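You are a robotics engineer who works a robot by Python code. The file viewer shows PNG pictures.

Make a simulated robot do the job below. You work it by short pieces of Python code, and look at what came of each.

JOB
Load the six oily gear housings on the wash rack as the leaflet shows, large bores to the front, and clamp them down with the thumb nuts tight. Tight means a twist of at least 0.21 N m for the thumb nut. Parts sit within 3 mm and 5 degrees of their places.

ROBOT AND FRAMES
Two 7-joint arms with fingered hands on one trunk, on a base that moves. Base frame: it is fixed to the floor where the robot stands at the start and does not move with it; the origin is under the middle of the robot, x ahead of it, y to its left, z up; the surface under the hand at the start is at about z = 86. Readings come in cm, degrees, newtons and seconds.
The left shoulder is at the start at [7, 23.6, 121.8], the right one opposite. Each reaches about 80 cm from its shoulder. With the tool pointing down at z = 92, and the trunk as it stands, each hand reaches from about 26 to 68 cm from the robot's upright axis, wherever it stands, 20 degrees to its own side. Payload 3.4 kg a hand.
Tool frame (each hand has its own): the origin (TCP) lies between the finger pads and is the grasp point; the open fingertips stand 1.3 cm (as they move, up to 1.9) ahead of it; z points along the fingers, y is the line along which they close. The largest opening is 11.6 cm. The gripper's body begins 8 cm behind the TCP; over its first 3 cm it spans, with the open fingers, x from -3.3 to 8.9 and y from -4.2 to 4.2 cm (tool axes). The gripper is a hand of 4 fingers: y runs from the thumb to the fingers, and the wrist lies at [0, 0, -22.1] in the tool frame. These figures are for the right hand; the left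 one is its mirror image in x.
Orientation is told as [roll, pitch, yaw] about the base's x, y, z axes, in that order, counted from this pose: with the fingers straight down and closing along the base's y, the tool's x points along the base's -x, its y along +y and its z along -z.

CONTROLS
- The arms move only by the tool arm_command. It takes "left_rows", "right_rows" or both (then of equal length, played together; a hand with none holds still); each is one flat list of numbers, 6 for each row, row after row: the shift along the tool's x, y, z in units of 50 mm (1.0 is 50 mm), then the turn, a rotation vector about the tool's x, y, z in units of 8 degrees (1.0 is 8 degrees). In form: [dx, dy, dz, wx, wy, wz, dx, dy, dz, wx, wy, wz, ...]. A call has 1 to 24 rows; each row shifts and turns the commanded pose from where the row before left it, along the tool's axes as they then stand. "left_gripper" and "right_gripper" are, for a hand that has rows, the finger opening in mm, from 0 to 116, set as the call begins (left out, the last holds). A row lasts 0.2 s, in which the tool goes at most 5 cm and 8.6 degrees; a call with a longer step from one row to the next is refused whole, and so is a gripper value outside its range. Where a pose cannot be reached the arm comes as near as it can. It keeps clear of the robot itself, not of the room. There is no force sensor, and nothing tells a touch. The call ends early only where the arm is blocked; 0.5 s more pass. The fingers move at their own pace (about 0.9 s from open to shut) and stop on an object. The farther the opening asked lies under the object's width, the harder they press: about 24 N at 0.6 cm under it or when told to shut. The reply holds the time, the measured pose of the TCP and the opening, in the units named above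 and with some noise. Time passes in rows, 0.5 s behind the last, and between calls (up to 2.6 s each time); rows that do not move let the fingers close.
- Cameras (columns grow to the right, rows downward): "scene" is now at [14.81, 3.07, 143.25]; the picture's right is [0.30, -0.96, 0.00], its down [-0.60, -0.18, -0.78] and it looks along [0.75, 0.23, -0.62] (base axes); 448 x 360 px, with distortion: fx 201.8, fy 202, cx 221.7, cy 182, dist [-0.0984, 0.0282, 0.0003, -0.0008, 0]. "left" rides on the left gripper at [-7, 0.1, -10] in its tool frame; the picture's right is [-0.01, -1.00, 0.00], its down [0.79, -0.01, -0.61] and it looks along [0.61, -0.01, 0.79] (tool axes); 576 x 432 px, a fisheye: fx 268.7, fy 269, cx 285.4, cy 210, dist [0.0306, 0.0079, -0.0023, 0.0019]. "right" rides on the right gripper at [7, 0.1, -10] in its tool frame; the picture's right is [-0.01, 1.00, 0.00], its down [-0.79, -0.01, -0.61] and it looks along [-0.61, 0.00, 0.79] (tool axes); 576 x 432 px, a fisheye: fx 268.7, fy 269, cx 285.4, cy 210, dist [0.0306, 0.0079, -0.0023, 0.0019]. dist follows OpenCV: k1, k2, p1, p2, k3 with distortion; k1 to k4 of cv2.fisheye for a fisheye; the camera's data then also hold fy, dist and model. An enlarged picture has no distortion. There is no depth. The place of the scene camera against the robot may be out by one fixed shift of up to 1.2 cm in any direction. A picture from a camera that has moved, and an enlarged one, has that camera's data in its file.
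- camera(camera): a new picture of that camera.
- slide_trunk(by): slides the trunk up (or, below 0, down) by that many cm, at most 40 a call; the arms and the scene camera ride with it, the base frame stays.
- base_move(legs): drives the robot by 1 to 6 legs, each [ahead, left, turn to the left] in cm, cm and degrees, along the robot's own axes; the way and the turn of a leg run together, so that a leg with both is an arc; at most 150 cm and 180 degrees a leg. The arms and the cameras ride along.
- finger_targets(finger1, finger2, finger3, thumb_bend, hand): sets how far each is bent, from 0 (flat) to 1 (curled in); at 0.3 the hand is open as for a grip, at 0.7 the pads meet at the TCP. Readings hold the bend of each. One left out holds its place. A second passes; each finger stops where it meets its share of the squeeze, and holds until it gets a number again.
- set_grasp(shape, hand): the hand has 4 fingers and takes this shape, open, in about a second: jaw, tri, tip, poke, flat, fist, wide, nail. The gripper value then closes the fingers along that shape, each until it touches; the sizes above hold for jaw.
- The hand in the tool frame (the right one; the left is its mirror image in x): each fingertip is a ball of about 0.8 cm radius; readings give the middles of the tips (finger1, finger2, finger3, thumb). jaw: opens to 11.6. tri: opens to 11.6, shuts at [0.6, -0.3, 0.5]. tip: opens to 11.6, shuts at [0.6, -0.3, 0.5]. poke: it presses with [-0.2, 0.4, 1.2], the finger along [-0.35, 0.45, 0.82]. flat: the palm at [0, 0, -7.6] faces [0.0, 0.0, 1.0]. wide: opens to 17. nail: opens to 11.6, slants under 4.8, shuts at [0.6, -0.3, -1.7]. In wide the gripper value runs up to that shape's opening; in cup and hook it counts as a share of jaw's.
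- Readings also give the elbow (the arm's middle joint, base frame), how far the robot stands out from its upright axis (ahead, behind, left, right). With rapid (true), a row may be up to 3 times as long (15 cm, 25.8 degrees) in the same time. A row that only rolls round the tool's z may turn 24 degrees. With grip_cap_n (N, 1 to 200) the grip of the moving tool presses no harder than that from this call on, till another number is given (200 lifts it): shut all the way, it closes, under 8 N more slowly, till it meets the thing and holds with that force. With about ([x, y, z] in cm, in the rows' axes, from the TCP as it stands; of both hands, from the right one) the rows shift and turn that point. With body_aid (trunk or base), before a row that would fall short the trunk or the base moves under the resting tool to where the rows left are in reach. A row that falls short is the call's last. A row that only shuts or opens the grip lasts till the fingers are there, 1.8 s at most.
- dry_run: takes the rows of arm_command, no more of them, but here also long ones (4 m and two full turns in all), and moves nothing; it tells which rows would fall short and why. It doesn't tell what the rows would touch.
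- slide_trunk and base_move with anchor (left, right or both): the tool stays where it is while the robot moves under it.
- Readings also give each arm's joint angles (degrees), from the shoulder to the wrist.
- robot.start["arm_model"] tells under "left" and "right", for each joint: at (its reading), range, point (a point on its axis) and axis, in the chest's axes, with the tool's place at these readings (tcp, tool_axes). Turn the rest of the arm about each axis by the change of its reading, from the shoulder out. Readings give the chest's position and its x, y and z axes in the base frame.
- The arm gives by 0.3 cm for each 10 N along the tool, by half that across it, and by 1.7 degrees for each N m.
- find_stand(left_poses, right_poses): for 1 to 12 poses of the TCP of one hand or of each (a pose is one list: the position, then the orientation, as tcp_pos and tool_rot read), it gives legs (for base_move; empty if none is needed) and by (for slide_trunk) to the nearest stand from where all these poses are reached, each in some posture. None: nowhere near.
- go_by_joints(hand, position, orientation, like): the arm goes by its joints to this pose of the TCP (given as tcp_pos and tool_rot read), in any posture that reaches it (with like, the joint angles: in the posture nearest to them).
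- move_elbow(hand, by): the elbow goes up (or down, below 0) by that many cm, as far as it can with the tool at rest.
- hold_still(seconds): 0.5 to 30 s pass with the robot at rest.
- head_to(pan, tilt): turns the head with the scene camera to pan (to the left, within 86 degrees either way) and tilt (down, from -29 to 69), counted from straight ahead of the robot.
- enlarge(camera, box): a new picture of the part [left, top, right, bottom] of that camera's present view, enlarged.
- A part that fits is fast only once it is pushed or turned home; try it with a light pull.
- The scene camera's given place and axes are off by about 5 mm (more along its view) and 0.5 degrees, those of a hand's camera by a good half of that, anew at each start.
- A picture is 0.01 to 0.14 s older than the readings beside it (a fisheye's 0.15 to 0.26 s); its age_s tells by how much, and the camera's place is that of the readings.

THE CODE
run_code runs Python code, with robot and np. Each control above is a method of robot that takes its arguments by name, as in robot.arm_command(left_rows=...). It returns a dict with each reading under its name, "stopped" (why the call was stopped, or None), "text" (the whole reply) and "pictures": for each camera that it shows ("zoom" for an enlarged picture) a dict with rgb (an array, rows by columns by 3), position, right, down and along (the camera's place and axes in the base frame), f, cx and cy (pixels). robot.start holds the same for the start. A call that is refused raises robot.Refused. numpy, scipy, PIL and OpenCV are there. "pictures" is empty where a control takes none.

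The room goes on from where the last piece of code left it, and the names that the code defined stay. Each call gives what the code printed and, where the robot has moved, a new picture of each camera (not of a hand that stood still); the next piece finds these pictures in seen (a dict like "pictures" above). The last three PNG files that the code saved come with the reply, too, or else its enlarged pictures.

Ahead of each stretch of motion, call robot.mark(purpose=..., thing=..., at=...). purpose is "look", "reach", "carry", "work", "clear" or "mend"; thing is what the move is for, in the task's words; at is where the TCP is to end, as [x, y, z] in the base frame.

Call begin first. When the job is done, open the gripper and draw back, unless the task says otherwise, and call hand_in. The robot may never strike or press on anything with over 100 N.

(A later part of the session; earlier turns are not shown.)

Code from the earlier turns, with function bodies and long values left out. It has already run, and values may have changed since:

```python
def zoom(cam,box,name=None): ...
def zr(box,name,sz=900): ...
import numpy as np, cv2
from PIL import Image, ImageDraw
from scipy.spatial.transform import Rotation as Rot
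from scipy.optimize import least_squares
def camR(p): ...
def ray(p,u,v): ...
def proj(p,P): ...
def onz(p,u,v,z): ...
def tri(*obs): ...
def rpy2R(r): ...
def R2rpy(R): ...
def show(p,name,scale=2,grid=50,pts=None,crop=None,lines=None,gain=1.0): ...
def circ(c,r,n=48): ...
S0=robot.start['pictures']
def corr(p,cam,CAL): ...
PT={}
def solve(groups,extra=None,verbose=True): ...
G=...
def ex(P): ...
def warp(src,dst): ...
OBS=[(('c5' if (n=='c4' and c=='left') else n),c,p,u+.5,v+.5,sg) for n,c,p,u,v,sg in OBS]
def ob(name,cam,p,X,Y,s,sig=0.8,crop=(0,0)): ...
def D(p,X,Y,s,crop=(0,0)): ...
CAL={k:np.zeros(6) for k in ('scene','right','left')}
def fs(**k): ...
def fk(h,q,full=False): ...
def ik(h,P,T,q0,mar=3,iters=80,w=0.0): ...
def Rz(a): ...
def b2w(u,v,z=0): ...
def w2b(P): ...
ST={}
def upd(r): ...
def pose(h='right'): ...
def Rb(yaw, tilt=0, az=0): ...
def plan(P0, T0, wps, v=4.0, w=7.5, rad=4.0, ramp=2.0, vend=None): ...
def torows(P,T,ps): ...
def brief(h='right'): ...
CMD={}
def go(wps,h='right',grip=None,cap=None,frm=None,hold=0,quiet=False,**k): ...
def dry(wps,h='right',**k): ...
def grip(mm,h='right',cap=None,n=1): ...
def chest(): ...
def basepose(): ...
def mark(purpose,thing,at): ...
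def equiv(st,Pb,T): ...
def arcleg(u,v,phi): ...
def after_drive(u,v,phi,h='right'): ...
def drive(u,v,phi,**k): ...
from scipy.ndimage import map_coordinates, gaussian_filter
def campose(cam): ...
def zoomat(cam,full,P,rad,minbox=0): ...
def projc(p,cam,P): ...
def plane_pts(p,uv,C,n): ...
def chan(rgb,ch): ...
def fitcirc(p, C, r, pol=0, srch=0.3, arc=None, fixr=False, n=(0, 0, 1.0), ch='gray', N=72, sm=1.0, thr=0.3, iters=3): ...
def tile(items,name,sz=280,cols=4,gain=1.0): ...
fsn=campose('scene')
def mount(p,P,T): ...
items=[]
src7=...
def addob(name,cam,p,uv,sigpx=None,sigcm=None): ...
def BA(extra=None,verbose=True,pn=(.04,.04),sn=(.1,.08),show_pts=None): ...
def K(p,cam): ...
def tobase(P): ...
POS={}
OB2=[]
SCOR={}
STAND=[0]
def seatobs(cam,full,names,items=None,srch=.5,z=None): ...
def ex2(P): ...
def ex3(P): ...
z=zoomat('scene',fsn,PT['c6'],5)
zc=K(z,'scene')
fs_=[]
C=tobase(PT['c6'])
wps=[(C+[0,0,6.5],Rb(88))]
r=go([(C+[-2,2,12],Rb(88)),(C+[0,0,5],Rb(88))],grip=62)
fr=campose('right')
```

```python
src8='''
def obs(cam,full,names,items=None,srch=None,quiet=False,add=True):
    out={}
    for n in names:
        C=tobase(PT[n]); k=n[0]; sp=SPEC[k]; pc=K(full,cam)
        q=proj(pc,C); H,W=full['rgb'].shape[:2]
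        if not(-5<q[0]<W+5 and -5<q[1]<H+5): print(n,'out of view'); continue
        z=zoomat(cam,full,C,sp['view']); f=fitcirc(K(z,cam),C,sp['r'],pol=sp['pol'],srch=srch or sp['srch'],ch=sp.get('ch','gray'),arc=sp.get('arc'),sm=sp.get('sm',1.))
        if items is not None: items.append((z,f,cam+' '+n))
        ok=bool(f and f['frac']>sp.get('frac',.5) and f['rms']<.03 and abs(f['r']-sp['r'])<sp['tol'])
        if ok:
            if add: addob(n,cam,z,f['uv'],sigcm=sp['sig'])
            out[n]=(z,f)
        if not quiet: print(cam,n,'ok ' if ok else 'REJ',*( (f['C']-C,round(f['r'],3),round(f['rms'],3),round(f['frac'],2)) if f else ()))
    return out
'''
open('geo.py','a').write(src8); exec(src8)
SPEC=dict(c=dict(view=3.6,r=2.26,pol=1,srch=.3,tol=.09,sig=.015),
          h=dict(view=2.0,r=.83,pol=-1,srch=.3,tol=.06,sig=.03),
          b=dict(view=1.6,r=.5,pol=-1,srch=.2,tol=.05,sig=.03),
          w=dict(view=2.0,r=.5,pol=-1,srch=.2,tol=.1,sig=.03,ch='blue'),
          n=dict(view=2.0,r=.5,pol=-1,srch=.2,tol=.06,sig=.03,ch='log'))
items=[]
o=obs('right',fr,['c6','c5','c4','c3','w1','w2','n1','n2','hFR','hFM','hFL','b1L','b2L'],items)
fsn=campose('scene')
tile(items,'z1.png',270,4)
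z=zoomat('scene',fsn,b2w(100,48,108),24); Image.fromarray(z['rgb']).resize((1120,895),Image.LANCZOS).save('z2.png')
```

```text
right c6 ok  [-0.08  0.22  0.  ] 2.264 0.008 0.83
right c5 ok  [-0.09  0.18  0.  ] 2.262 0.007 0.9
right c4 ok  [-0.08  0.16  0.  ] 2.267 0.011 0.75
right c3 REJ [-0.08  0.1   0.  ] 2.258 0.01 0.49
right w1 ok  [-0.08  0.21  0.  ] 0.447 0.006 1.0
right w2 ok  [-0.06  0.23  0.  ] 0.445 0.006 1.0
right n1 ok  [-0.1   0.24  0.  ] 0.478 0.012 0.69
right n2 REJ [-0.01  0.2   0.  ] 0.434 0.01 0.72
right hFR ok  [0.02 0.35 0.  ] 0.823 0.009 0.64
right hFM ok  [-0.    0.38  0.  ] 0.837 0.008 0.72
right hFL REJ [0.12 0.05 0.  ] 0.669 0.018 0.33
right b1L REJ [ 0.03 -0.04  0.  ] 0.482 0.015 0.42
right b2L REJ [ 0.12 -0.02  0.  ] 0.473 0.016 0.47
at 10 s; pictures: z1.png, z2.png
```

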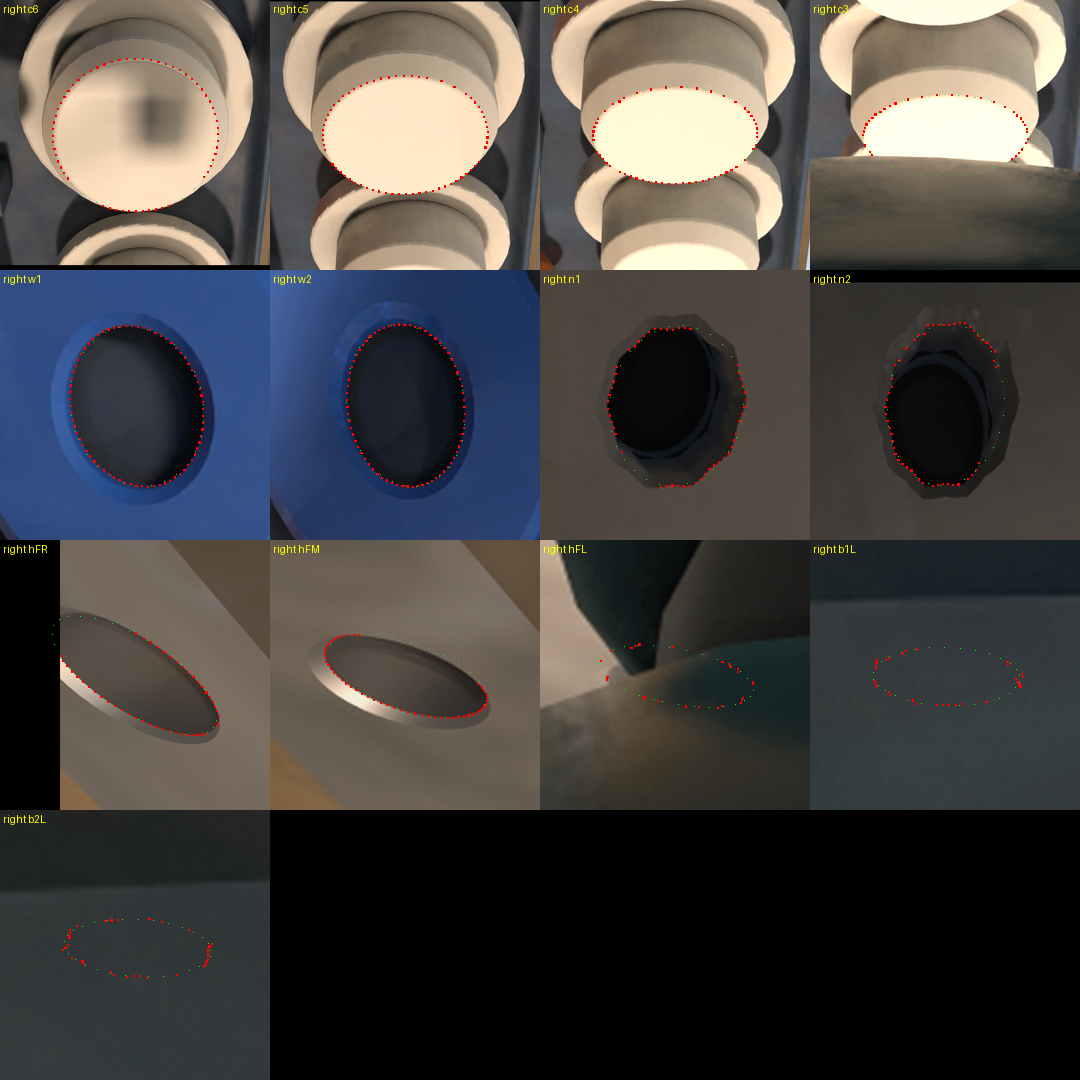

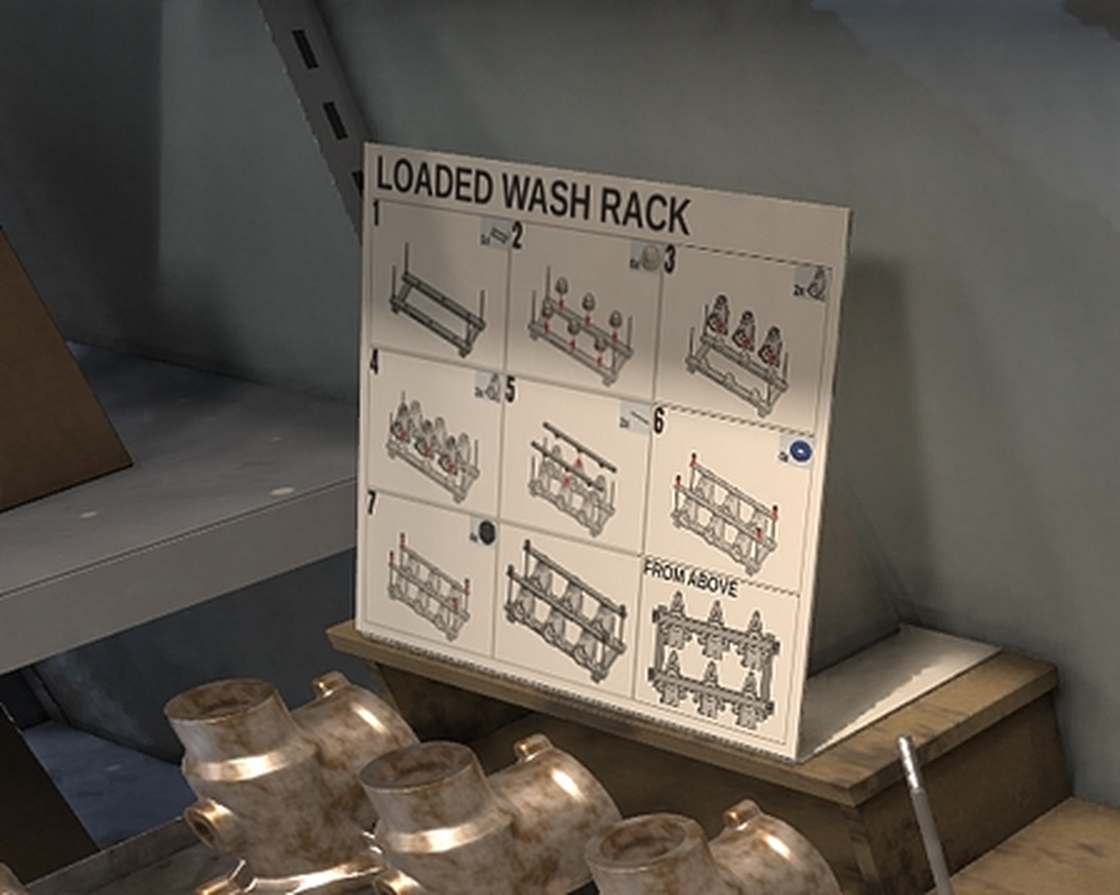

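```python
seatobs('right',fr,[],srch=.7)
items=[]; o=obs('scene',fsn,['hFL','hFM','hFR','hBL','hBM','hBR','c1','c2','c3'],items,srch=.4)
tile(items,'z1.png',220,5)
BA(ex3,pn=(.08,.06),show_pts=['c6','c5','hFR','hFM','hBR','w1','n1'])
MOUNT={'right':np.array([7,.1,-10.]),'left':np.array([-7,.1,-10.])}
MR=[]
for p,rd in ((S0['right'],robot.start),(fr,ST)): MR.append(rpy2R(rd['right_tool_rot']).T@camR(p))
for m in MR: print(Rot.from_matrix(m).as_rotvec(degrees=True), m.round(4).tolist())
z=zoom('right',[140,130,440,270]); TZ=z
P,T=pose(); tips=np.array(ST['right_fingertips'])
zc=K(z,'right'); lines=[]
for t in tips:
    c=P+T@t; d=c-zc['position']; d/=np.linalg.norm(d); a=np.cross(d,[0,0,1]); a/=np.linalg.norm(a); b=np.cross(d,a); an=np.linspace(0,6.29,40)
    lines.append(proj(zc,c+.8*(np.cos(an)[:,None]*a+np.sin(an)[:,None]*b)))
show(z,'z2.png',2,lines=lines,grid=0)
```

```text
scene hFL REJ [-0.01 -0.36  0.  ] 0.708 0.021 0.4
scene hFM REJ [ 0.03 -0.08  0.  ] 1.057 0.015 0.21
scene hFR ok  [-0.11 -0.03  0.  ] 0.841 0.011 0.82
scene hBL ok  [-0.15 -0.2   0.  ] 0.815 0.021 0.99
scene hBM REJ [-0.36 -0.07  0.  ] 0.745 0.023 0.47
scene hBR ok  [-0.13 -0.07  0.  ] 0.831 0.014 1.0
scene c1 ok  [-0.01 -0.03  0.  ] 2.261 0.011 0.92
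scene c2 ok  [-0.01 -0.03  0.  ] 2.261 0.007 0.94
scene c3 ok  [-0.01 -0.02  0.  ] 2.259 0.007 0.93
cost 17.8 n 102 right [ 0.15 -0.17 -0.39 -0.06 -0.11  0.18] +- [0.1  0.14 0.18 0.09 0.11 0.11]
stands {0: [-0.02, 0.01, 0.0], 1: [0.02, -0.01, -0.0]}
pose noise rms [0.02 0.02 0.03 0.03 0.01 0.02] last [-0.01 -0.01  0.01  0.03 -0.01 -0.03]
c6 [ 59.79 -16.75  91.27] bench [ 55.2  -28.43  91.27] +- [0.12 0.12 0.21]
c5 [58.24 -8.98 91.26] bench [ 55.25 -20.51  91.26] +- [0.11 0.12 0.21]
hFR [ 87.12 -14.73  89.47] bench [ 82.38 -31.94  89.47] +- [0.17 0.15 0.23]
hFM [85.23  3.65 89.47] bench [ 84.22 -13.57  89.47] +- [0.16 0.15 0.23]
hBR [106.53 -12.74  89.47] bench [101.79 -33.9   89.47] +- [0.23 0.18 0.23]
w1 [ 63.31 -22.16  87.4 ] bench [ 57.56 -34.44  87.4 ] +- [0.13 0.13 0.23]
n1 [ 59.37 -22.93  88.15] bench [ 53.54 -34.4   88.15] +- [0.12 0.13 0.23]
[-29.23 -29.32  87.16] [[-0.011, -0.795, -0.6065], [0.9999, -0.0103, -0.0045], [-0.0027, -0.6065, 0.7951]]
[-29.11 -29.3   86.95] [[-0.0076, -0.7958, -0.6055], [1.0, -0.0062, -0.0043], [-0.0004, -0.6055, 0.7958]]
at 10 s; pictures: z1.png, z2.png
```

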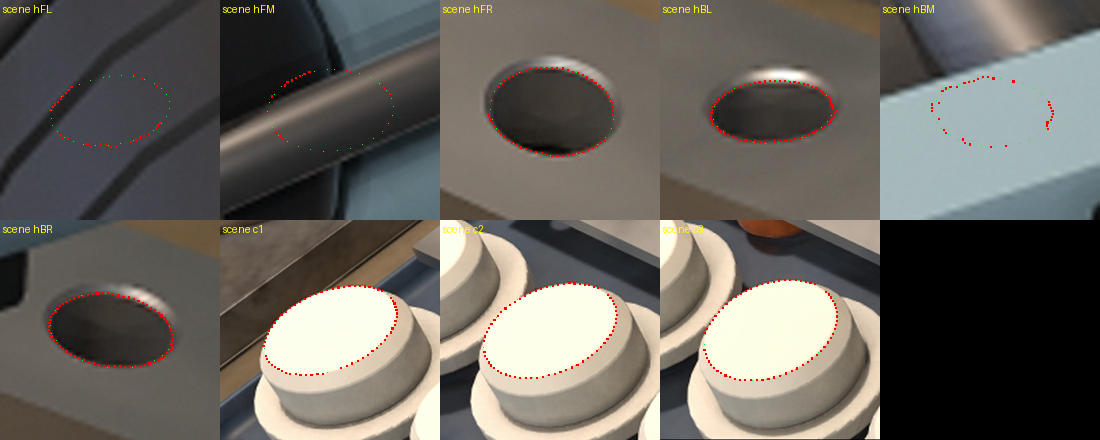

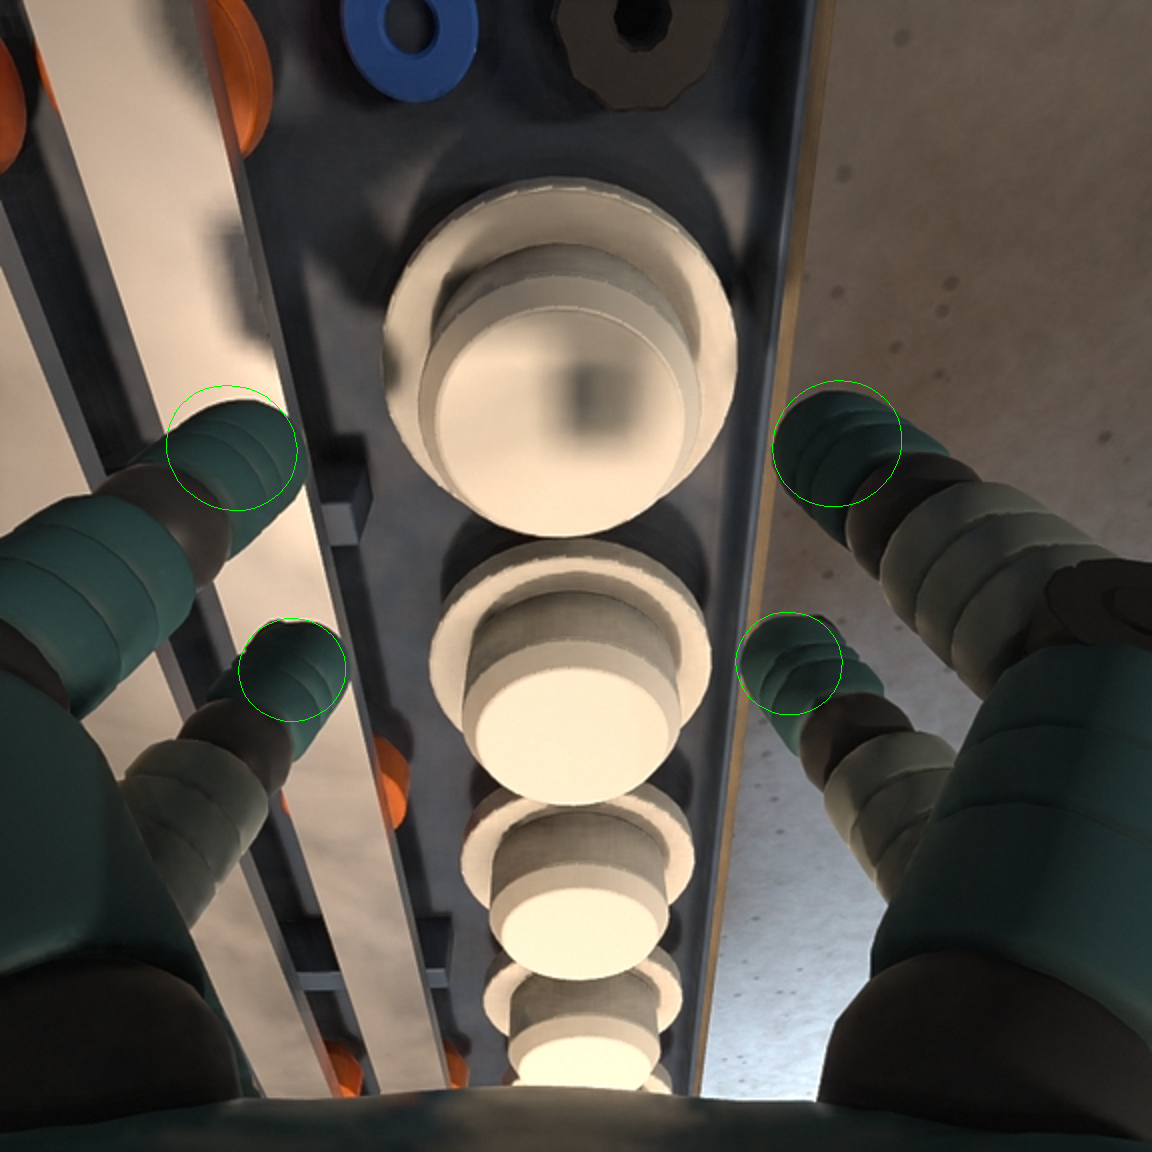

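```python
src9='''
def mountR(h='right'): return Rot.from_matrix(np.array(MRS[h])).mean().as_matrix()
def look(h='right'):
    full=campose(h); P,T=pose(h); MRS[h].append(T.T@camR(full)); MPS[h].append(T.T@(full['position']-P))
    R=camR(full)@mountR(h).T; FR[h]=(full['position']-R@MOUNT[h],R); FULL[h]=full
    return full
def intool(X,h='right'): P,T=FR[h]; return T.T@(np.array(X)-P)
def meas(C,spec,h='right',cam=None,label='',items=None,**k):
    cam=cam or h; sp=dict(spec); sp.update(k); z=zoomat(cam,FULL[cam],C,sp['view'])
    f=fitcirc(K(z,cam),C,sp['r'],pol=sp['pol'],srch=sp['srch'],ch=sp.get('ch','gray'),arc=sp.get('arc'),fixr=sp.get('fixr',False),n=sp.get('n',(0,0,1.)),sm=sp.get('sm',1.))
    if items is not None: items.append((z,f,label))
    if f:
        o=K(z,cam)['position']; f['Cr']=o+(f['C']-o)*sp['r']/f['r']; f['z']=z
        print(label,'C',f['C'],'by radius',f['Cr'],'r %.3f rms %.3f frac %.2f'%(f['r'],f['rms'],f['frac']))
    else: print(label,'not found')
    return f
'''
open('geo.py','a').write(src9); exec(src9)
MRS={'right':list(MR[:1]),'left':[rpy2R(robot.start['left_tool_rot']).T@camR(S0['left'])]}; MPS={'right':[],'left':[]}; FR={}; FULL={}
look(); f=meas(tobase(PT['c6']),SPEC['c'],label='c6'); print(FR['right'][0],intool(f['C']))
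tg=f['C']+[0,0,-.8]
mark('reach','seat',tg)
go([(tg,Rb(88))],frm=FR['right'],v=2.5)
grip(20,cap=15)
look(); items=[]; f=meas(f['C'],SPEC['c'],label='held',items=items); print('in tool',intool(f['C']),intool(f['Cr']), FR['right'][0]-tg)
tile(items,'z1.png',500)
```

```text
c6 C [ 59.74 -16.69  91.27] by radius [ 59.74 -16.67  91.25] r 2.256 rms 0.008 frac 0.83
[ 60.01 -16.55  96.1 ] [0.09 0.29 4.82]
5 rows; err [-0.03 -0.25  0.07]
t=11.3 right tcp [ 59.71 -16.94  90.54] bench [ 55.08 -28.6   90.54] rot [ 0.  -0.1 88.1] gap 6.16 q [ 108   84 -129  137 -104   75  142] elbow [ 76. -50. 122.] chest z 121.35
gap 3.56 bend [0.59, 0.58, 0.58, 0.57] tips [[1.86, 2.45, 0.42], [-1.86, 2.52, 0.45], [-1.87, -2.51, 0.4], [1.91, -2.52, 0.36]]
held C [ 59.95 -16.57  91.27] by radius [ 59.96 -16.63  91.35] r 2.278 rms 0.008 frac 0.53
in tool [-0.14  0.04 -0.7 ] [-0.08  0.04 -0.77] [ 0.27 -0.02  0.1 ]
at 13 s; pictures: scene, right, z1.png
```

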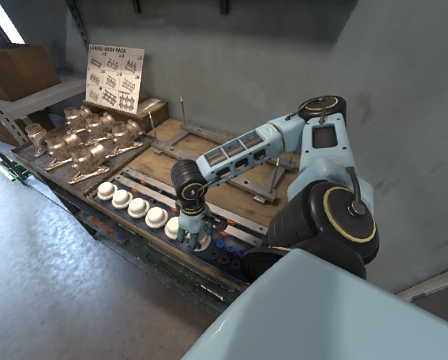

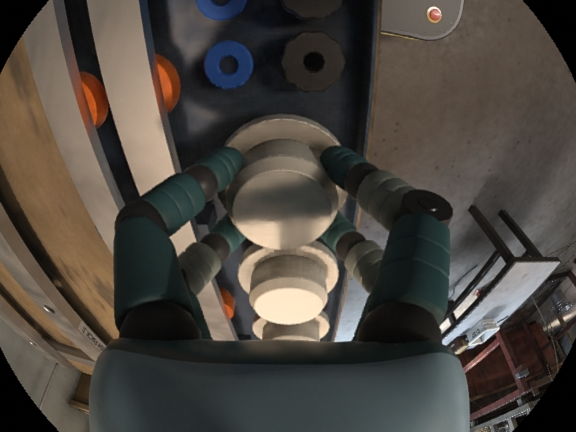

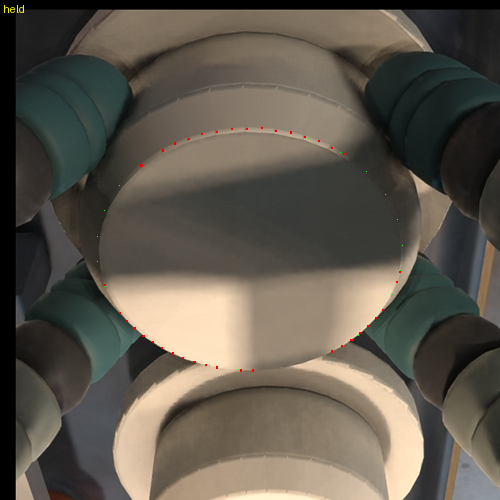

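```python
Hh=tobase(PT['hFR']); P,T=CMD['right']
hov=Hh+b2w(0,4,7)
mark('carry','seat',Hh+[0,0,2.5])
go([(P+[0,0,6.5],None,3),(hov,Rb(88))],frm=CMD['right'],rad=3)
fr=look(); items=[]
o=obs('right',fr,['hFR','hFM','hFL','hBR','hBM','b2R','b1R'],items)
P,T=FR['right']; f=meas(P+T@[-.1,.04,-.75],SPEC['c'],label='held',items=items,pol=0,srch=.2); print('in tool',intool(f['C']),intool(f['Cr']))
tile(items,'z1.png',280)
```

```text
11 rows; err [ 0.08 -0.33  0.18]
t=15.3 right tcp [ 86.38 -11.12  96.65] bench [ 82.38 -28.26  96.65] rot [ 0.2  0.  88. ] gap 3.57 q [ 110  103 -111   99  -94   89   84] elbow [ 75. -58. 120.] chest z 121.78
right hFR ok  [0.08 0.07 0.  ] 0.829 0.002 0.97
right hFM REJ [0.12 0.02 0.  ] 0.93 0.003 0.78
right hFL REJ [0.17 0.21 0.  ] 0.794 0.015 0.44
right hBR ok  [-0.05  0.05  0.  ] 0.835 0.008 0.94
right hBM ok  [-0.08 -0.03  0.  ] 0.829 0.006 0.79
b2R out of view
b1R out of view
held C [ 86.25 -10.71  97.17] by radius [ 86.24 -10.64  97.07] r 2.237 rms 0.005 frac 0.79
in tool [-0.14  0.05 -0.75] [-0.22  0.05 -0.65]
at 15 s; pictures: scene, right, z1.png
```

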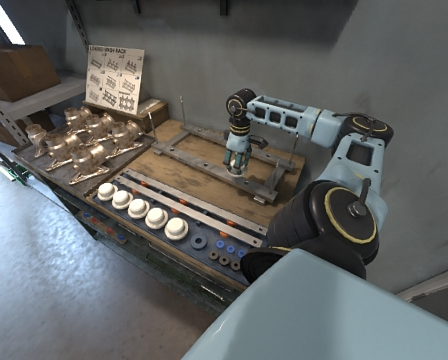

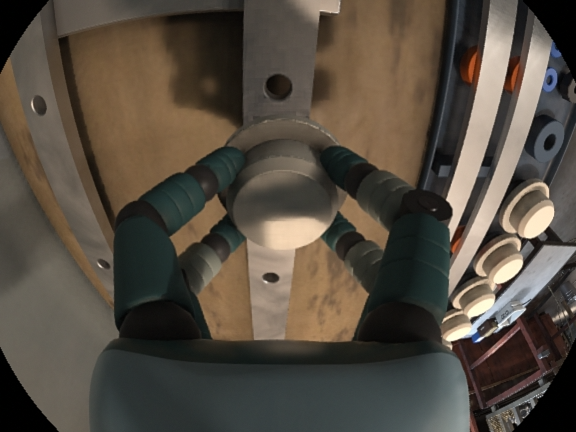

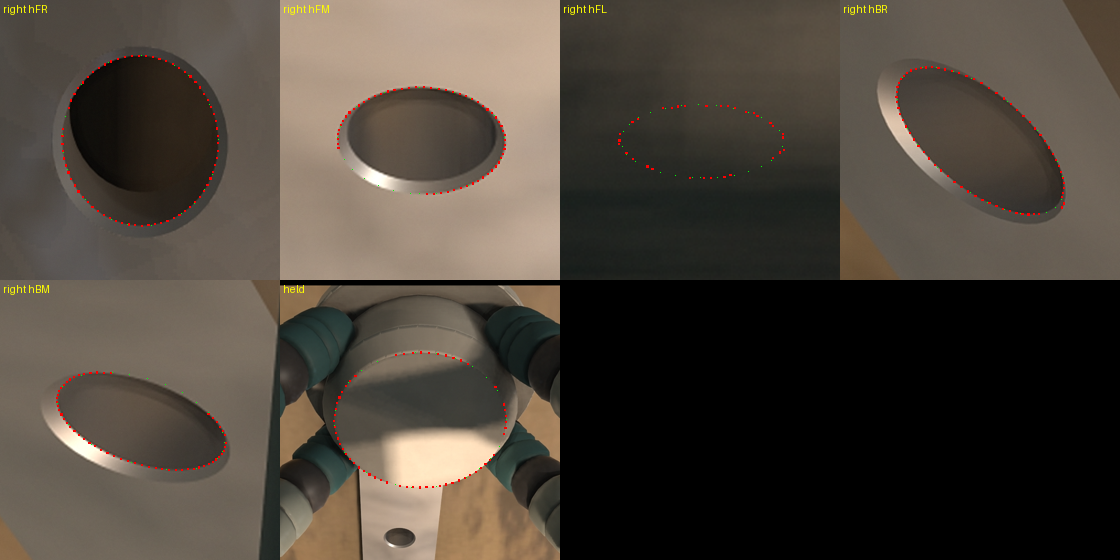

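```python
Hm=o['hFR'][1]['C']; off=np.array([-.14,.05,-.75]); Tt=Rb(88)
top=Hm+[0,0,.12+3.2]
tg=top-Tt@off
mark('carry','seat',tg)
go([(tg+[0,0,2.6],Tt,2.5),(tg+[0,0,2.0],Tt,1.),(tg+[0,0,-.2],Tt,.7)],frm=FR['right'],rad=1,ramp=1.5)
fr=look(); items=[]
o2=obs('right',fr,['hFM','hBR','hBM'],items)
P,T=FR['right']; f=meas(P+T@off,SPEC['c'],label='held',items=items,pol=0,srch=.2); print('in tool',intool(f['C']),intool(f['Cr']),'vs top',f['C']-top, 'tcp',P-tg)
fsn=campose('scene'); FULL['scene']=fsn
z=zoomat('scene',fsn,top-[0,0,2],6); items.append((z,None,'scene'))
tile(items,'z1.png',380,3)
```

```text
7 rows; err [-0.13 -0.19  0.1 ]
t=17.2 right tcp [ 87.12 -14.97  91.94] bench [ 82.33 -32.18  91.94] rot [ 0.2 -0.1 88. ] gap 3.6 q [ 109  111 -116  103  -98   82   81] elbow [ 74. -61. 119.] chest z 121.98
right hFM REJ [ 0.13 -0.15  0.  ] 0.929 0.003 0.64
right hBR ok  [-0.13 -0.17  0.  ] 0.819 0.012 1.0
right hBM REJ [-0.02 -0.11  0.  ] 0.933 0.006 0.56
held C [ 87.2  -14.71  92.6 ] by radius [ 87.19 -14.67  92.56] r 2.250 rms 0.005 frac 0.71
in tool [-0.16  0.03 -0.75] [-0.2   0.03 -0.71] vs top [ 0.02 -0.06 -0.19] tcp [ 0.   -0.08 -0.19]
at 17 s; pictures: scene, right, z1.png
```

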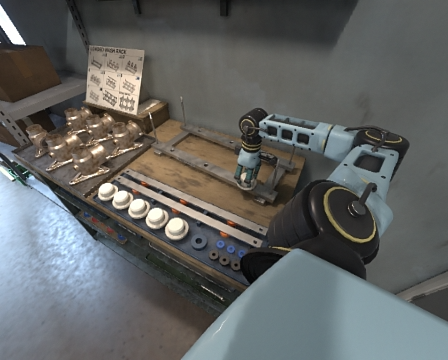

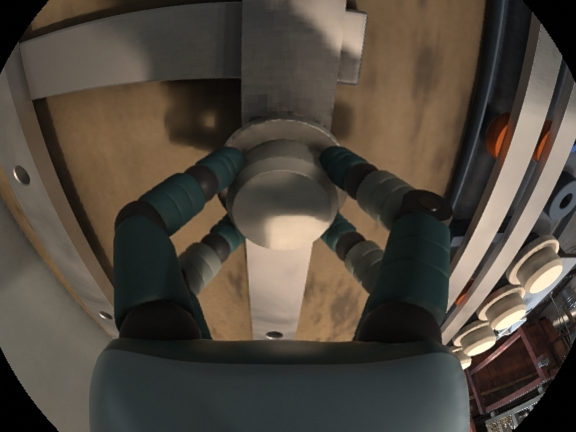

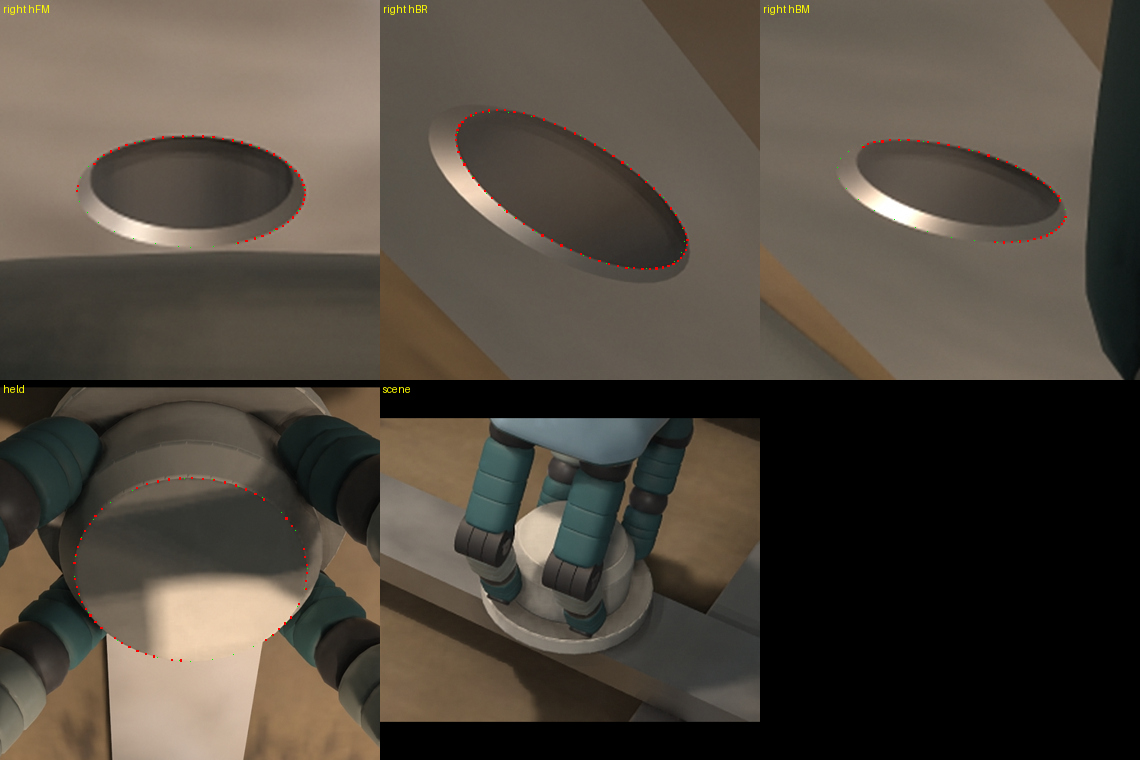

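```python
def snap(cam,box): return zoom(cam,box)
def shift(a,b,roi=None):
    g=lambda p:cv2.GaussianBlur(cv2.cvtColor(p['rgb'],cv2.COLOR_RGB2GRAY),(0,0),1.2).astype(np.float32)
    A,B=g(a),g(b)
    if roi: sl=(slice(roi[1],roi[3]),slice(roi[0],roi[2])); A,B=A[sl],B[sl]
    M=np.eye(2,3,dtype=np.float32); cc,M=cv2.findTransformECC(A,B,M,cv2.MOTION_TRANSLATION); return M[:,2],cc
q=projc(fsn,'scene',top-[0,0,2]); box=[int(q[0]-20),int(q[1]-16),int(q[0]+20),int(q[1]+16)]
a0=snap('scene',box)
mark('work','seat',tg+[0,0,-.5])
go([(CMD['right'][0]+[0,0,-.3],None)],frm=CMD['right'],v=.5,ramp=0)
a1=snap('scene',box); fr=look(); items=[]
o3=obs('right',fr,['hBR'],items,add=False)
P,T=FR['right']; f=meas(P+T@off,SPEC['c'],label='held',items=items,pol=0,srch=.2); print('in tool',intool(f['C']),intool(f['Cr']),'vs top',f['C']-top, 'tcp',P-tg)
print('hBR in tool before/after',o2['hBR'][1]['uv'],o3['hBR'][1]['uv'])
Image.fromarray(np.hstack([a0['rgb'],a1['rgb']])).resize((1344,537),Image.BICUBIC).save('z1.png')
print(a0['f'],shift(a0,a1,(150,205,290,250)),shift(a0,a1,(330,200,440,340)),shift(a0,a1,(200,20,300,120)))
```

```text
1 rows; err [-0.11 -0.15  0.31]
t=18.1 right tcp [ 87.14 -14.93  91.85] bench [ 82.36 -32.15  91.85] rot [ 0.  -0.1 88.1] gap 3.6 q [ 108  111 -117  103  -98   82   82] elbow [ 74. -62. 119.] chest z 121.98
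right hBR ok  [-0.12 -0.12  0.  ] 0.816 0.012 0.94
held C [ 87.2  -14.69  92.48] by radius [ 87.2  -14.66  92.44] r 2.251 rms 0.004 frac 0.74
in tool [-0.19  0.03 -0.75] [-0.23  0.03 -0.71] vs top [ 0.02 -0.04 -0.3 ] tcp [ 0.01 -0.1  -0.3 ]
hBR in tool before/after [308.95 293.07] [306.27 299.92]
2243.4 (array([-0.77,  3.33], dtype=float32), 0.9869947716631293) (array([-0.25,  0.41], dtype=float32), 0.9590863713839586) (array([-0.8,  3.5], dtype=float32), 0.9940346058850296)
at 18 s; pictures: scene, z1.png
```

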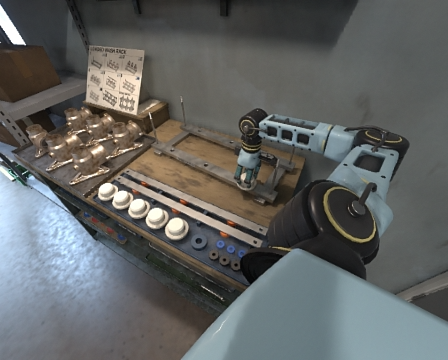

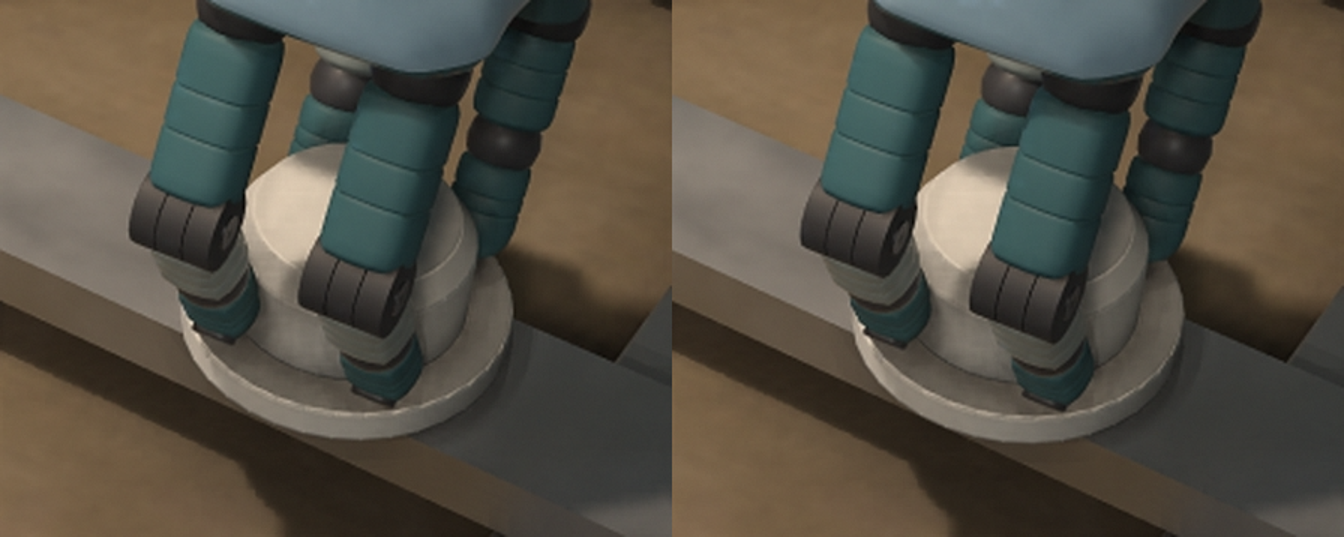

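```python
src10='''
def goo(wps,h='right',grip=None,wait=1,frm=None,**k):
    # like go, but the first rows stand still while the fingers open
    P,T=frm if frm is not None else CMD[h]
    ps=[(P,T)]*wait+plan(P,T,wps,**k); rows=torows(P,T,ps)
    nc=int(np.ceil(len(ps)/24)); per=int(np.ceil(len(ps)/nc))*6
    for i in range(0,len(rows),per):
        a={h+'_rows':rows[i:i+per]}
        if grip is not None and i==0: a[h+'_gripper']=grip
        r=upd(robot.arm_command(**a))
        if r.get('stopped'): break
    CMD[h]=ps[-1]; print(len(ps),'rows; err',pose(h)[0]-ps[-1][0]); brief(h); return r
'''
open('geo.py','a').write(src10); exec(src10)
BA(ex3,pn=(.1,.06),show_pts=['c5','hFR','hFM','hBR'])
def seat_pick(cn,frm):
    C=tobase(PT[cn]); P,T=frm; mark('reach','seat',C+[0,0,-.8])
    goo([(P+[0,0,5.5],None,3),(C+[0,0,5.5],Rb(88)),(C+[0,0,-.8],None,2)],grip=62,frm=frm,rad=3)
    grip(20,cap=15)
def seat_hover(hn,via=[]):
    Hh=tobase(PT[hn]); P,T=CMD['right']; mark('carry','seat',Hh+[0,0,2.2])
    go([(P+[0,0,6.5],None,3)]+via+[(Hh+b2w(0,4,7),Rb(88))],frm=CMD['right'],rad=3)
def seat_look(hn,others):
    global off,Hm
    fr=look(); items=[]; o=obs('right',fr,[hn]+others,items); Hm=o[hn][1]['C']
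    P,T=FR['right']; f=meas(P+T@[-.14,.04,-.75],SPEC['c'],label='held',items=items,pol=0,srch=.2); off=intool(f['C']); print('in tool',off,intool(f['Cr']),'cmd drift',P-CMD['right'][0])
    tile(items,'z1.png',280)
fr=FR['right']
seat_pick('c5',(pose()[0]*.5+fr[0]*.5+[0,0,-.17],CMD['right'][1]))
seat_hover('hFM')
PT['cFR']=PT['hFR']+[0,0,3.0]
seat_look('hFM',['hFL','hBM','hBL','cFR'])
```

```text
cost 18.4 n 106 right [ 0.14 -0.15 -0.38 -0.04 -0.09  0.18] +- [0.1  0.14 0.18 0.08 0.1  0.1 ]
stands {0: [-0.02, 0.02, 0.0], 1: [0.02, -0.02, -0.0]}
pose noise rms [0.02 0.04 0.03 0.02 0.01 0.02] last [-0.01  0.07 -0.   -0.01 -0.   -0.01]
c5 [58.26 -8.97 91.2 ] bench [ 55.27 -20.5   91.2 ] +- [0.12 0.12 0.21]
hFR [ 87.2  -14.71  89.38] bench [ 82.46 -31.94  89.38] +- [0.14 0.13 0.22]
hFM [85.29  3.68 89.38] bench [ 84.28 -13.54  89.38] +- [0.14 0.14 0.22]
hBR [106.61 -12.73  89.38] bench [101.87 -33.91  89.38] +- [0.17 0.15 0.22]
15 rows; err [ 0.11 -0.01 -0.08]
t=22.4 right tcp [58.35 -8.96 90.32] bench [ 55.36 -20.51  90.32] rot [ 0.   0.  88.2] gap 6.14 q [ 101   69 -120  119  -96   71  138] elbow [ 74. -43. 122.] chest z 121.48
gap 3.73 bend [0.57, 0.59, 0.59, 0.57] tips [[1.92, 2.72, 0.33], [-1.87, 2.49, 0.45], [-1.92, -2.39, 0.45], [1.96, -2.62, 0.42]]
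12 rows; err [ 0.19 -0.05  0.06]
t=27.6 right tcp [84.65  7.57 96.44] bench [84.44 -9.61 96.44] rot [ 0.1  0.  88.2] gap 3.57 q [  97   55 -114   40  -73   81   70] elbow [ 71. -37. 123.] chest z 121.69
right hFM ok  [-0.18 -0.04  0.  ] 0.883 0.01 0.67
right hFL REJ [-0.08 -0.01  0.  ] 0.937 0.003 0.72
right hBM ok  [-0.28 -0.06  0.  ] 0.834 0.007 0.9
right hBL ok  [-0.16 -0.14  0.  ] 0.816 0.012 0.86
cFR out of view
held C [84.51  7.72 97.06] by radius [84.51  7.69 97.1 ] r 2.269 rms 0.004 frac 0.83
in tool [-0.11  0.06 -0.75] [-0.08  0.06 -0.79] cmd drift [ 0.13  0.01 -0.07]
at 28 s; pictures: scene, right, z1.png
```

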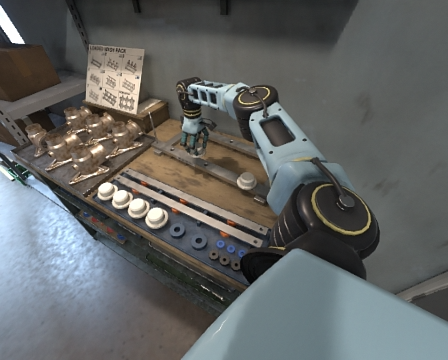

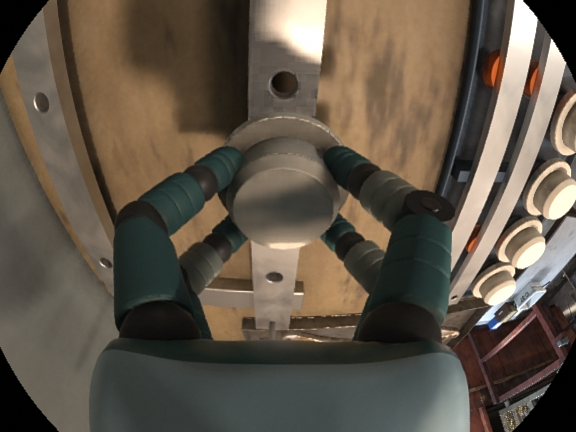

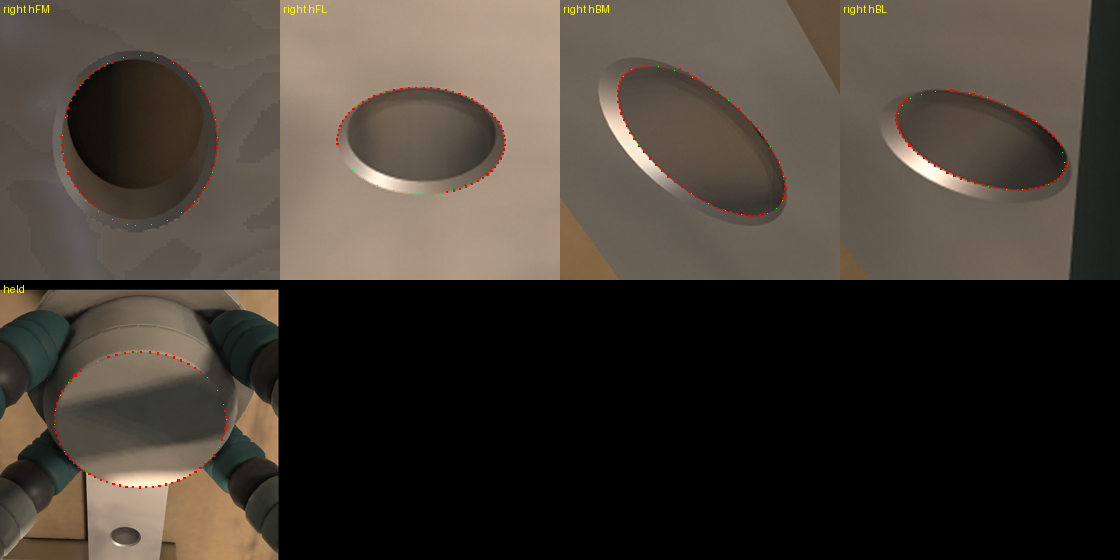

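```python
src11='''
from scipy.optimize import minimize
def gradmaps(p,sm,ch='log'):
    g=gaussian_filter(chan(p['rgb'],ch),sm); gy,gx=np.gradient(g); return gx,gy
def edgescore(p,G,X,Tn,pw=.5):
    q=proj(p,X); t=proj(p,X+Tn*.01)-q; t/=np.maximum(np.linalg.norm(t,axis=1),1e-9)[:,None]
    c=[q[:,1]-.5,q[:,0]-.5]; gx=map_coordinates(G[0],c,order=1); gy=map_coordinates(G[1],c,order=1)
    n=np.abs(gx*t[:,1]-gy*t[:,0]); a=np.abs(gx*t[:,0]+gy*t[:,1])
    return np.maximum(n-.7*a,0)**pw
def rings(spec,N=90):
    X=[];Tn=[]
    for r,dz,*arc in spec:
        a=np.radians(np.linspace(*(arc[0] if arc else (0,360)),N,endpoint=False))
        X.append(np.c_[r*np.cos(a),r*np.sin(a),np.full(N,dz)]); Tn.append(np.c_[-np.sin(a),np.cos(a),np.zeros(N)])
    return np.vstack(X),np.vstack(Tn)
def fitrings(p,C,spec,srch=.35,ch='log',R=np.eye(3),freez=False):
    C=np.array(C,float); X,Tn=rings(spec); e1=C-p['position']; e1=R.T@e1; az=np.degrees(np.arctan2(e1[1],e1[0])); A=R@Rz(az); X=X@A.T; Tn=Tn@A.T
    px=np.linalg.norm(C-p['position'])/p['f']; vd=(C-p['position'])/np.linalg.norm(C-p['position'])
    sm=max(1.2,min(4,.02/px)); G=gradmaps(p,sm,ch); st=max(sm*px,srch/16); g=np.arange(-srch,srch+1e-6,st)
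    sc=np.array([[edgescore(p,G,X+C+R@[x,y,0],Tn).mean() for y in g] for x in g]); i,j=np.unravel_index(sc.argmax(),sc.shape)
    G=gradmaps(p,max(1.1,sm/2),ch); x0=np.array([g[i],g[j],0.][:3 if freez else 2])
    mk=lambda x:C+R@[x[0],x[1],0]+(vd*x[2] if freez else 0)
    s=minimize(lambda x:-edgescore(p,G,X+mk(x),Tn).mean(),x0,method='Nelder-Mead',options=dict(initial_simplex=np.vstack([x0,x0+np.diag([st*.6,st*.6,.1][:len(x0)])]),xatol=.002,fatol=1e-4))
    Cn=mk(s.x); e=edgescore(p,G,X+Cn,Tn); q=proj(p,X+Cn)
    return dict(C=Cn,uv=proj(p,Cn),score=-s.fun,q=sc.max()/np.median(sc),ring=q,pts=q[e>np.median(e)*.7][::2],frac=float((e>.5*e.mean()).mean()))
RINGS=dict(h=[(.83,0),(.93,.1)],b=[(.5,0),(.6,.1)])
def obs2(cam,full,names,items=None,srch=.35,add=True,qmin=2.0):
    out={}
    for n in names:
        C=tobase(PT[n]); k=n[0]; pc=K(full,cam); q=proj(pc,C); H,W=full['rgb'].shape[:2]
        if not(3<q[0]<W-3 and 3<q[1]<H-3): print(n,'out of view'); continue
        z=zoomat(cam,full,C,SPEC[k]['view']); f=fitrings(K(z,cam),C,RINGS[k],srch=srch)
        if items is not None: items.append((z,f,cam+' '+n))
        ok=f['q']>qmin and f['score']>.7
        if ok:
            out[n]=(z,f)
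            if add: addob(n,cam,z,f['uv'],sigcm=.012+np.linalg.norm(C-pc['position'])*2.5e-4)
        print(cam,n,'ok ' if ok else 'REJ',f['C']-C,'score %.2f q %.2f'%(f['score'],f['q']))
    return out
'''
open('geo.py','a').write(src11); exec(src11)
items=[]; o=obs2('right',FULL['right'],['hFM','hFL','hBM','hBL'],items)
fsn=campose('scene'); FULL['scene']=fsn
o_=obs('scene',fsn,['cFR'],items); o_=obs2('scene',fsn,['b1L','b2L','b1R','b2R'],items)
tile(items,'z1.png',280)
```

```text
right hFM ok  [-0.11 -0.05  0.  ] score 2.11 q 4.34
right hFL ok  [-0.07 -0.14  0.  ] score 2.83 q 4.05
right hBM ok  [-0.28 -0.06  0.  ] score 2.59 q 4.97
right hBL ok  [-0.17 -0.15  0.  ] score 2.58 q 4.27
scene cFR ok  [0.2  0.04 0.  ] 2.279 0.009 0.9
scene b1L ok  [-0.02 -0.07  0.  ] score 3.01 q 3.30
scene b2L ok  [-0.03 -0.07  0.  ] score 2.96 q 3.24
scene b1R ok  [-0.03 -0.02  0.  ] score 2.53 q 3.80
scene b2R ok  [-0.02 -0.03  0.  ] score 2.09 q 3.73
at 28 s; pictures: z1.png
```

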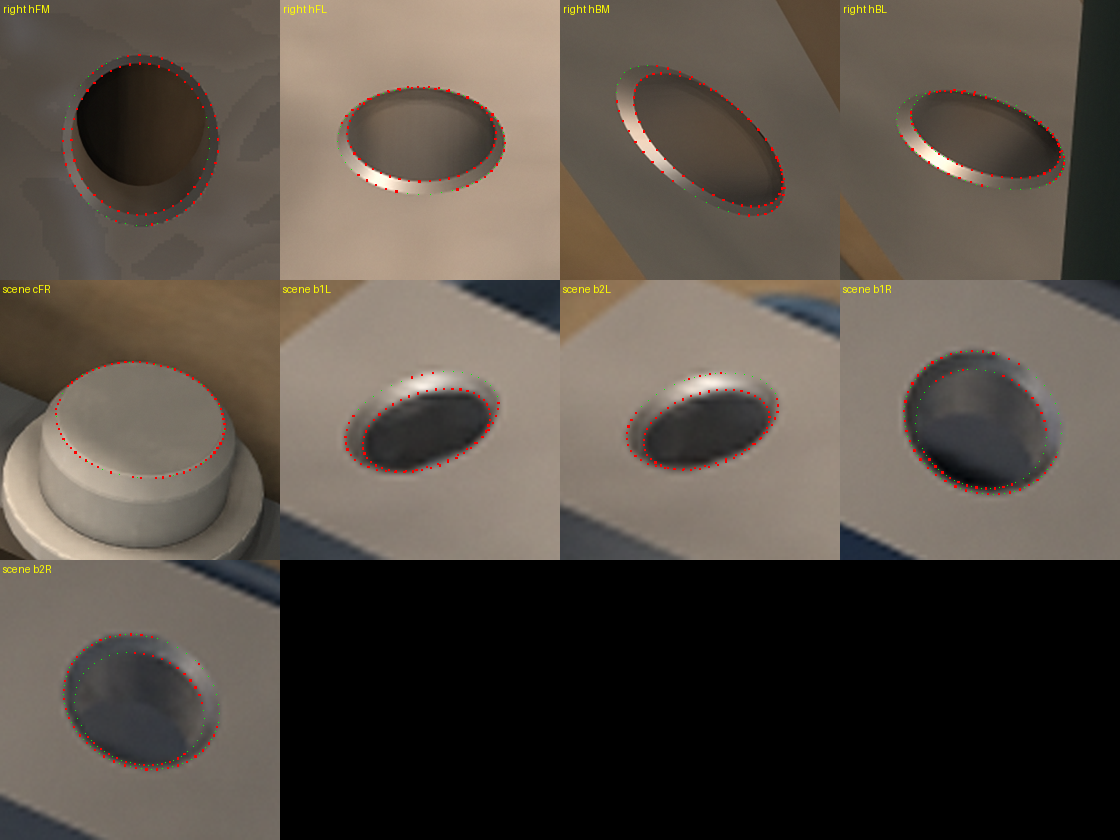

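```python
Hm=o['hFM'][1]['C']
def seat_insert(others):
    global top,tg
    Tt=CMD['right'][1]; top=Hm+[0,0,3.15]; tg=top-Tt@off
    mark('carry','seat',tg)
    go([(tg+[0,0,2.7],Tt,2.5),(tg+[0,0,2.1],Tt,1.),(tg+[0,0,-.25],Tt,.7)],frm=(FR['right'][0],Tt),rad=1,ramp=1.5)
    fr=look(); items=[]; o2=obs2('right',fr,others,items)
    P,T=FR['right']; f=meas(P+T@off,SPEC['c'],label='held',items=items,pol=0,srch=.2); print('in tool',intool(f['C']),intool(f['Cr']),'vs top',f['C']-top)
    fsn=campose('scene'); FULL['scene']=fsn
    z=zoomat('scene',fsn,top-[0,0,2],6); items.append((z,None,'scene')); tile(items,'z1.png',300,4)
seat_insert(['hFL','hBM'])
```

```text
8 rows; err [-0.08  0.07  0.17]
t=29.9 right tcp [85.15  3.63 91.7 ] bench [ 84.14 -13.57  91.7 ] rot [-0.1 -0.3 87.5] gap 3.61 q [  96   67 -115   58  -77   74   77] elbow [ 73. -42. 122.] chest z 121.66
right hFL ok  [ 0.22 -0.09  0.  ] score 2.69 q 3.44
right hBM ok  [0.12 0.01 0.  ] score 2.37 q 4.45
held C [85.4   3.8  92.47] by radius [85.41  3.73 92.55] r 2.279 rms 0.006 frac 0.83
in tool [-0.13  0.05 -0.75] [-0.07  0.05 -0.83] vs top [ 0.25  0.14 -0.06]
at 30 s; pictures: scene, right, z1.png
```

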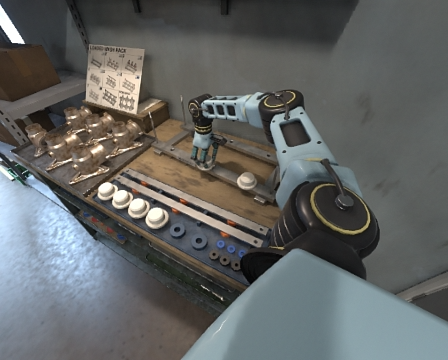

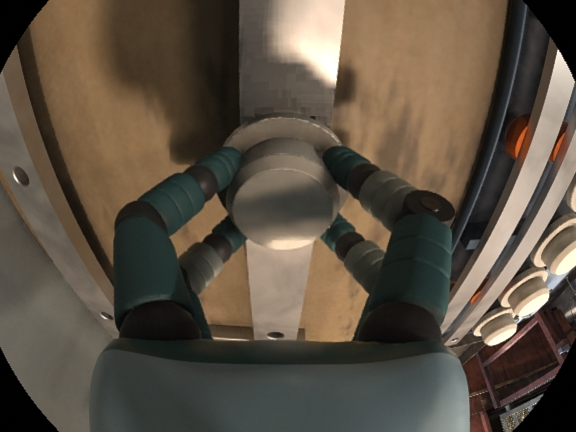

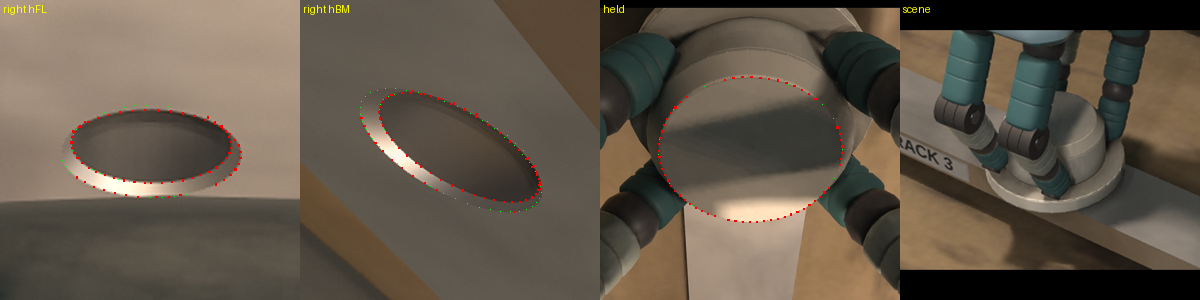

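```python
def est():
    P,T=CMD['right']; return (P,T)
seat_pick('c4',CMD['right'])
mark('carry','seat',tobase(PT['hBR'])+[0,0,2.2])
go([(CMD['right'][0]+b2w(4,-2,7),None,3)],frm=CMD['right']) if False else go([(CMD['right'][0]+[0,0,4.5],None,3),(CMD['right'][0]+b2w(12,-5,7),None)],frm=CMD['right'],rad=2)
r=drive(27.2,-34.4,88); print(r.get('cut short')); brief()
STAND[0]+=1
```

```text
15 rows; err [-0.15 -0.05  0.06]
t=35.0 right tcp [56.53 -1.26 90.47] bench [ 55.12 -12.6   90.47] rot [ 0.   0.1 87.8] gap 6.15 q [  99   55 -117  100  -88   70  131] elbow [ 71. -37. 123.] chest z 121.59
gap 3.73 bend [0.58, 0.58, 0.59, 0.57] tips [[1.86, 2.65, 0.41], [-1.84, 2.5, 0.4], [-1.87, -2.39, 0.4], [1.86, -2.52, 0.38]]
7 rows; err [-0.04 -0.01  0.09]
t=38.2 right tcp [69.4  -3.71 97.5 ] bench [ 67.24 -17.59  97.5 ] rot [ 0.1  0.1 87.8] gap 3.65 q [ 107   79 -112  105  -88   83  113] elbow [ 75. -47. 123.] chest z 122.05
STOPPED: stopped in leg 1: the robot was blocked (the scanner: something stands in the base's way); the commanded pose is now the measured one
leg [23.4 -1.6  2.6] base [ 25.56 -49.75  86.23] odo [35.07, -44.14, 97.7] [ 25.48 -50.29   0.  ]
None
t=43.8 right tcp [68.27  4.81 97.58] bench [67.84 -9.02 97.58] rot [ 0.   0.  88.5] gap 3.65 q [ 107   79 -112  105  -88   83  113] elbow [ 76. -39. 123.] chest z 122.19
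at 44 s; pictures: scene, right, left
```

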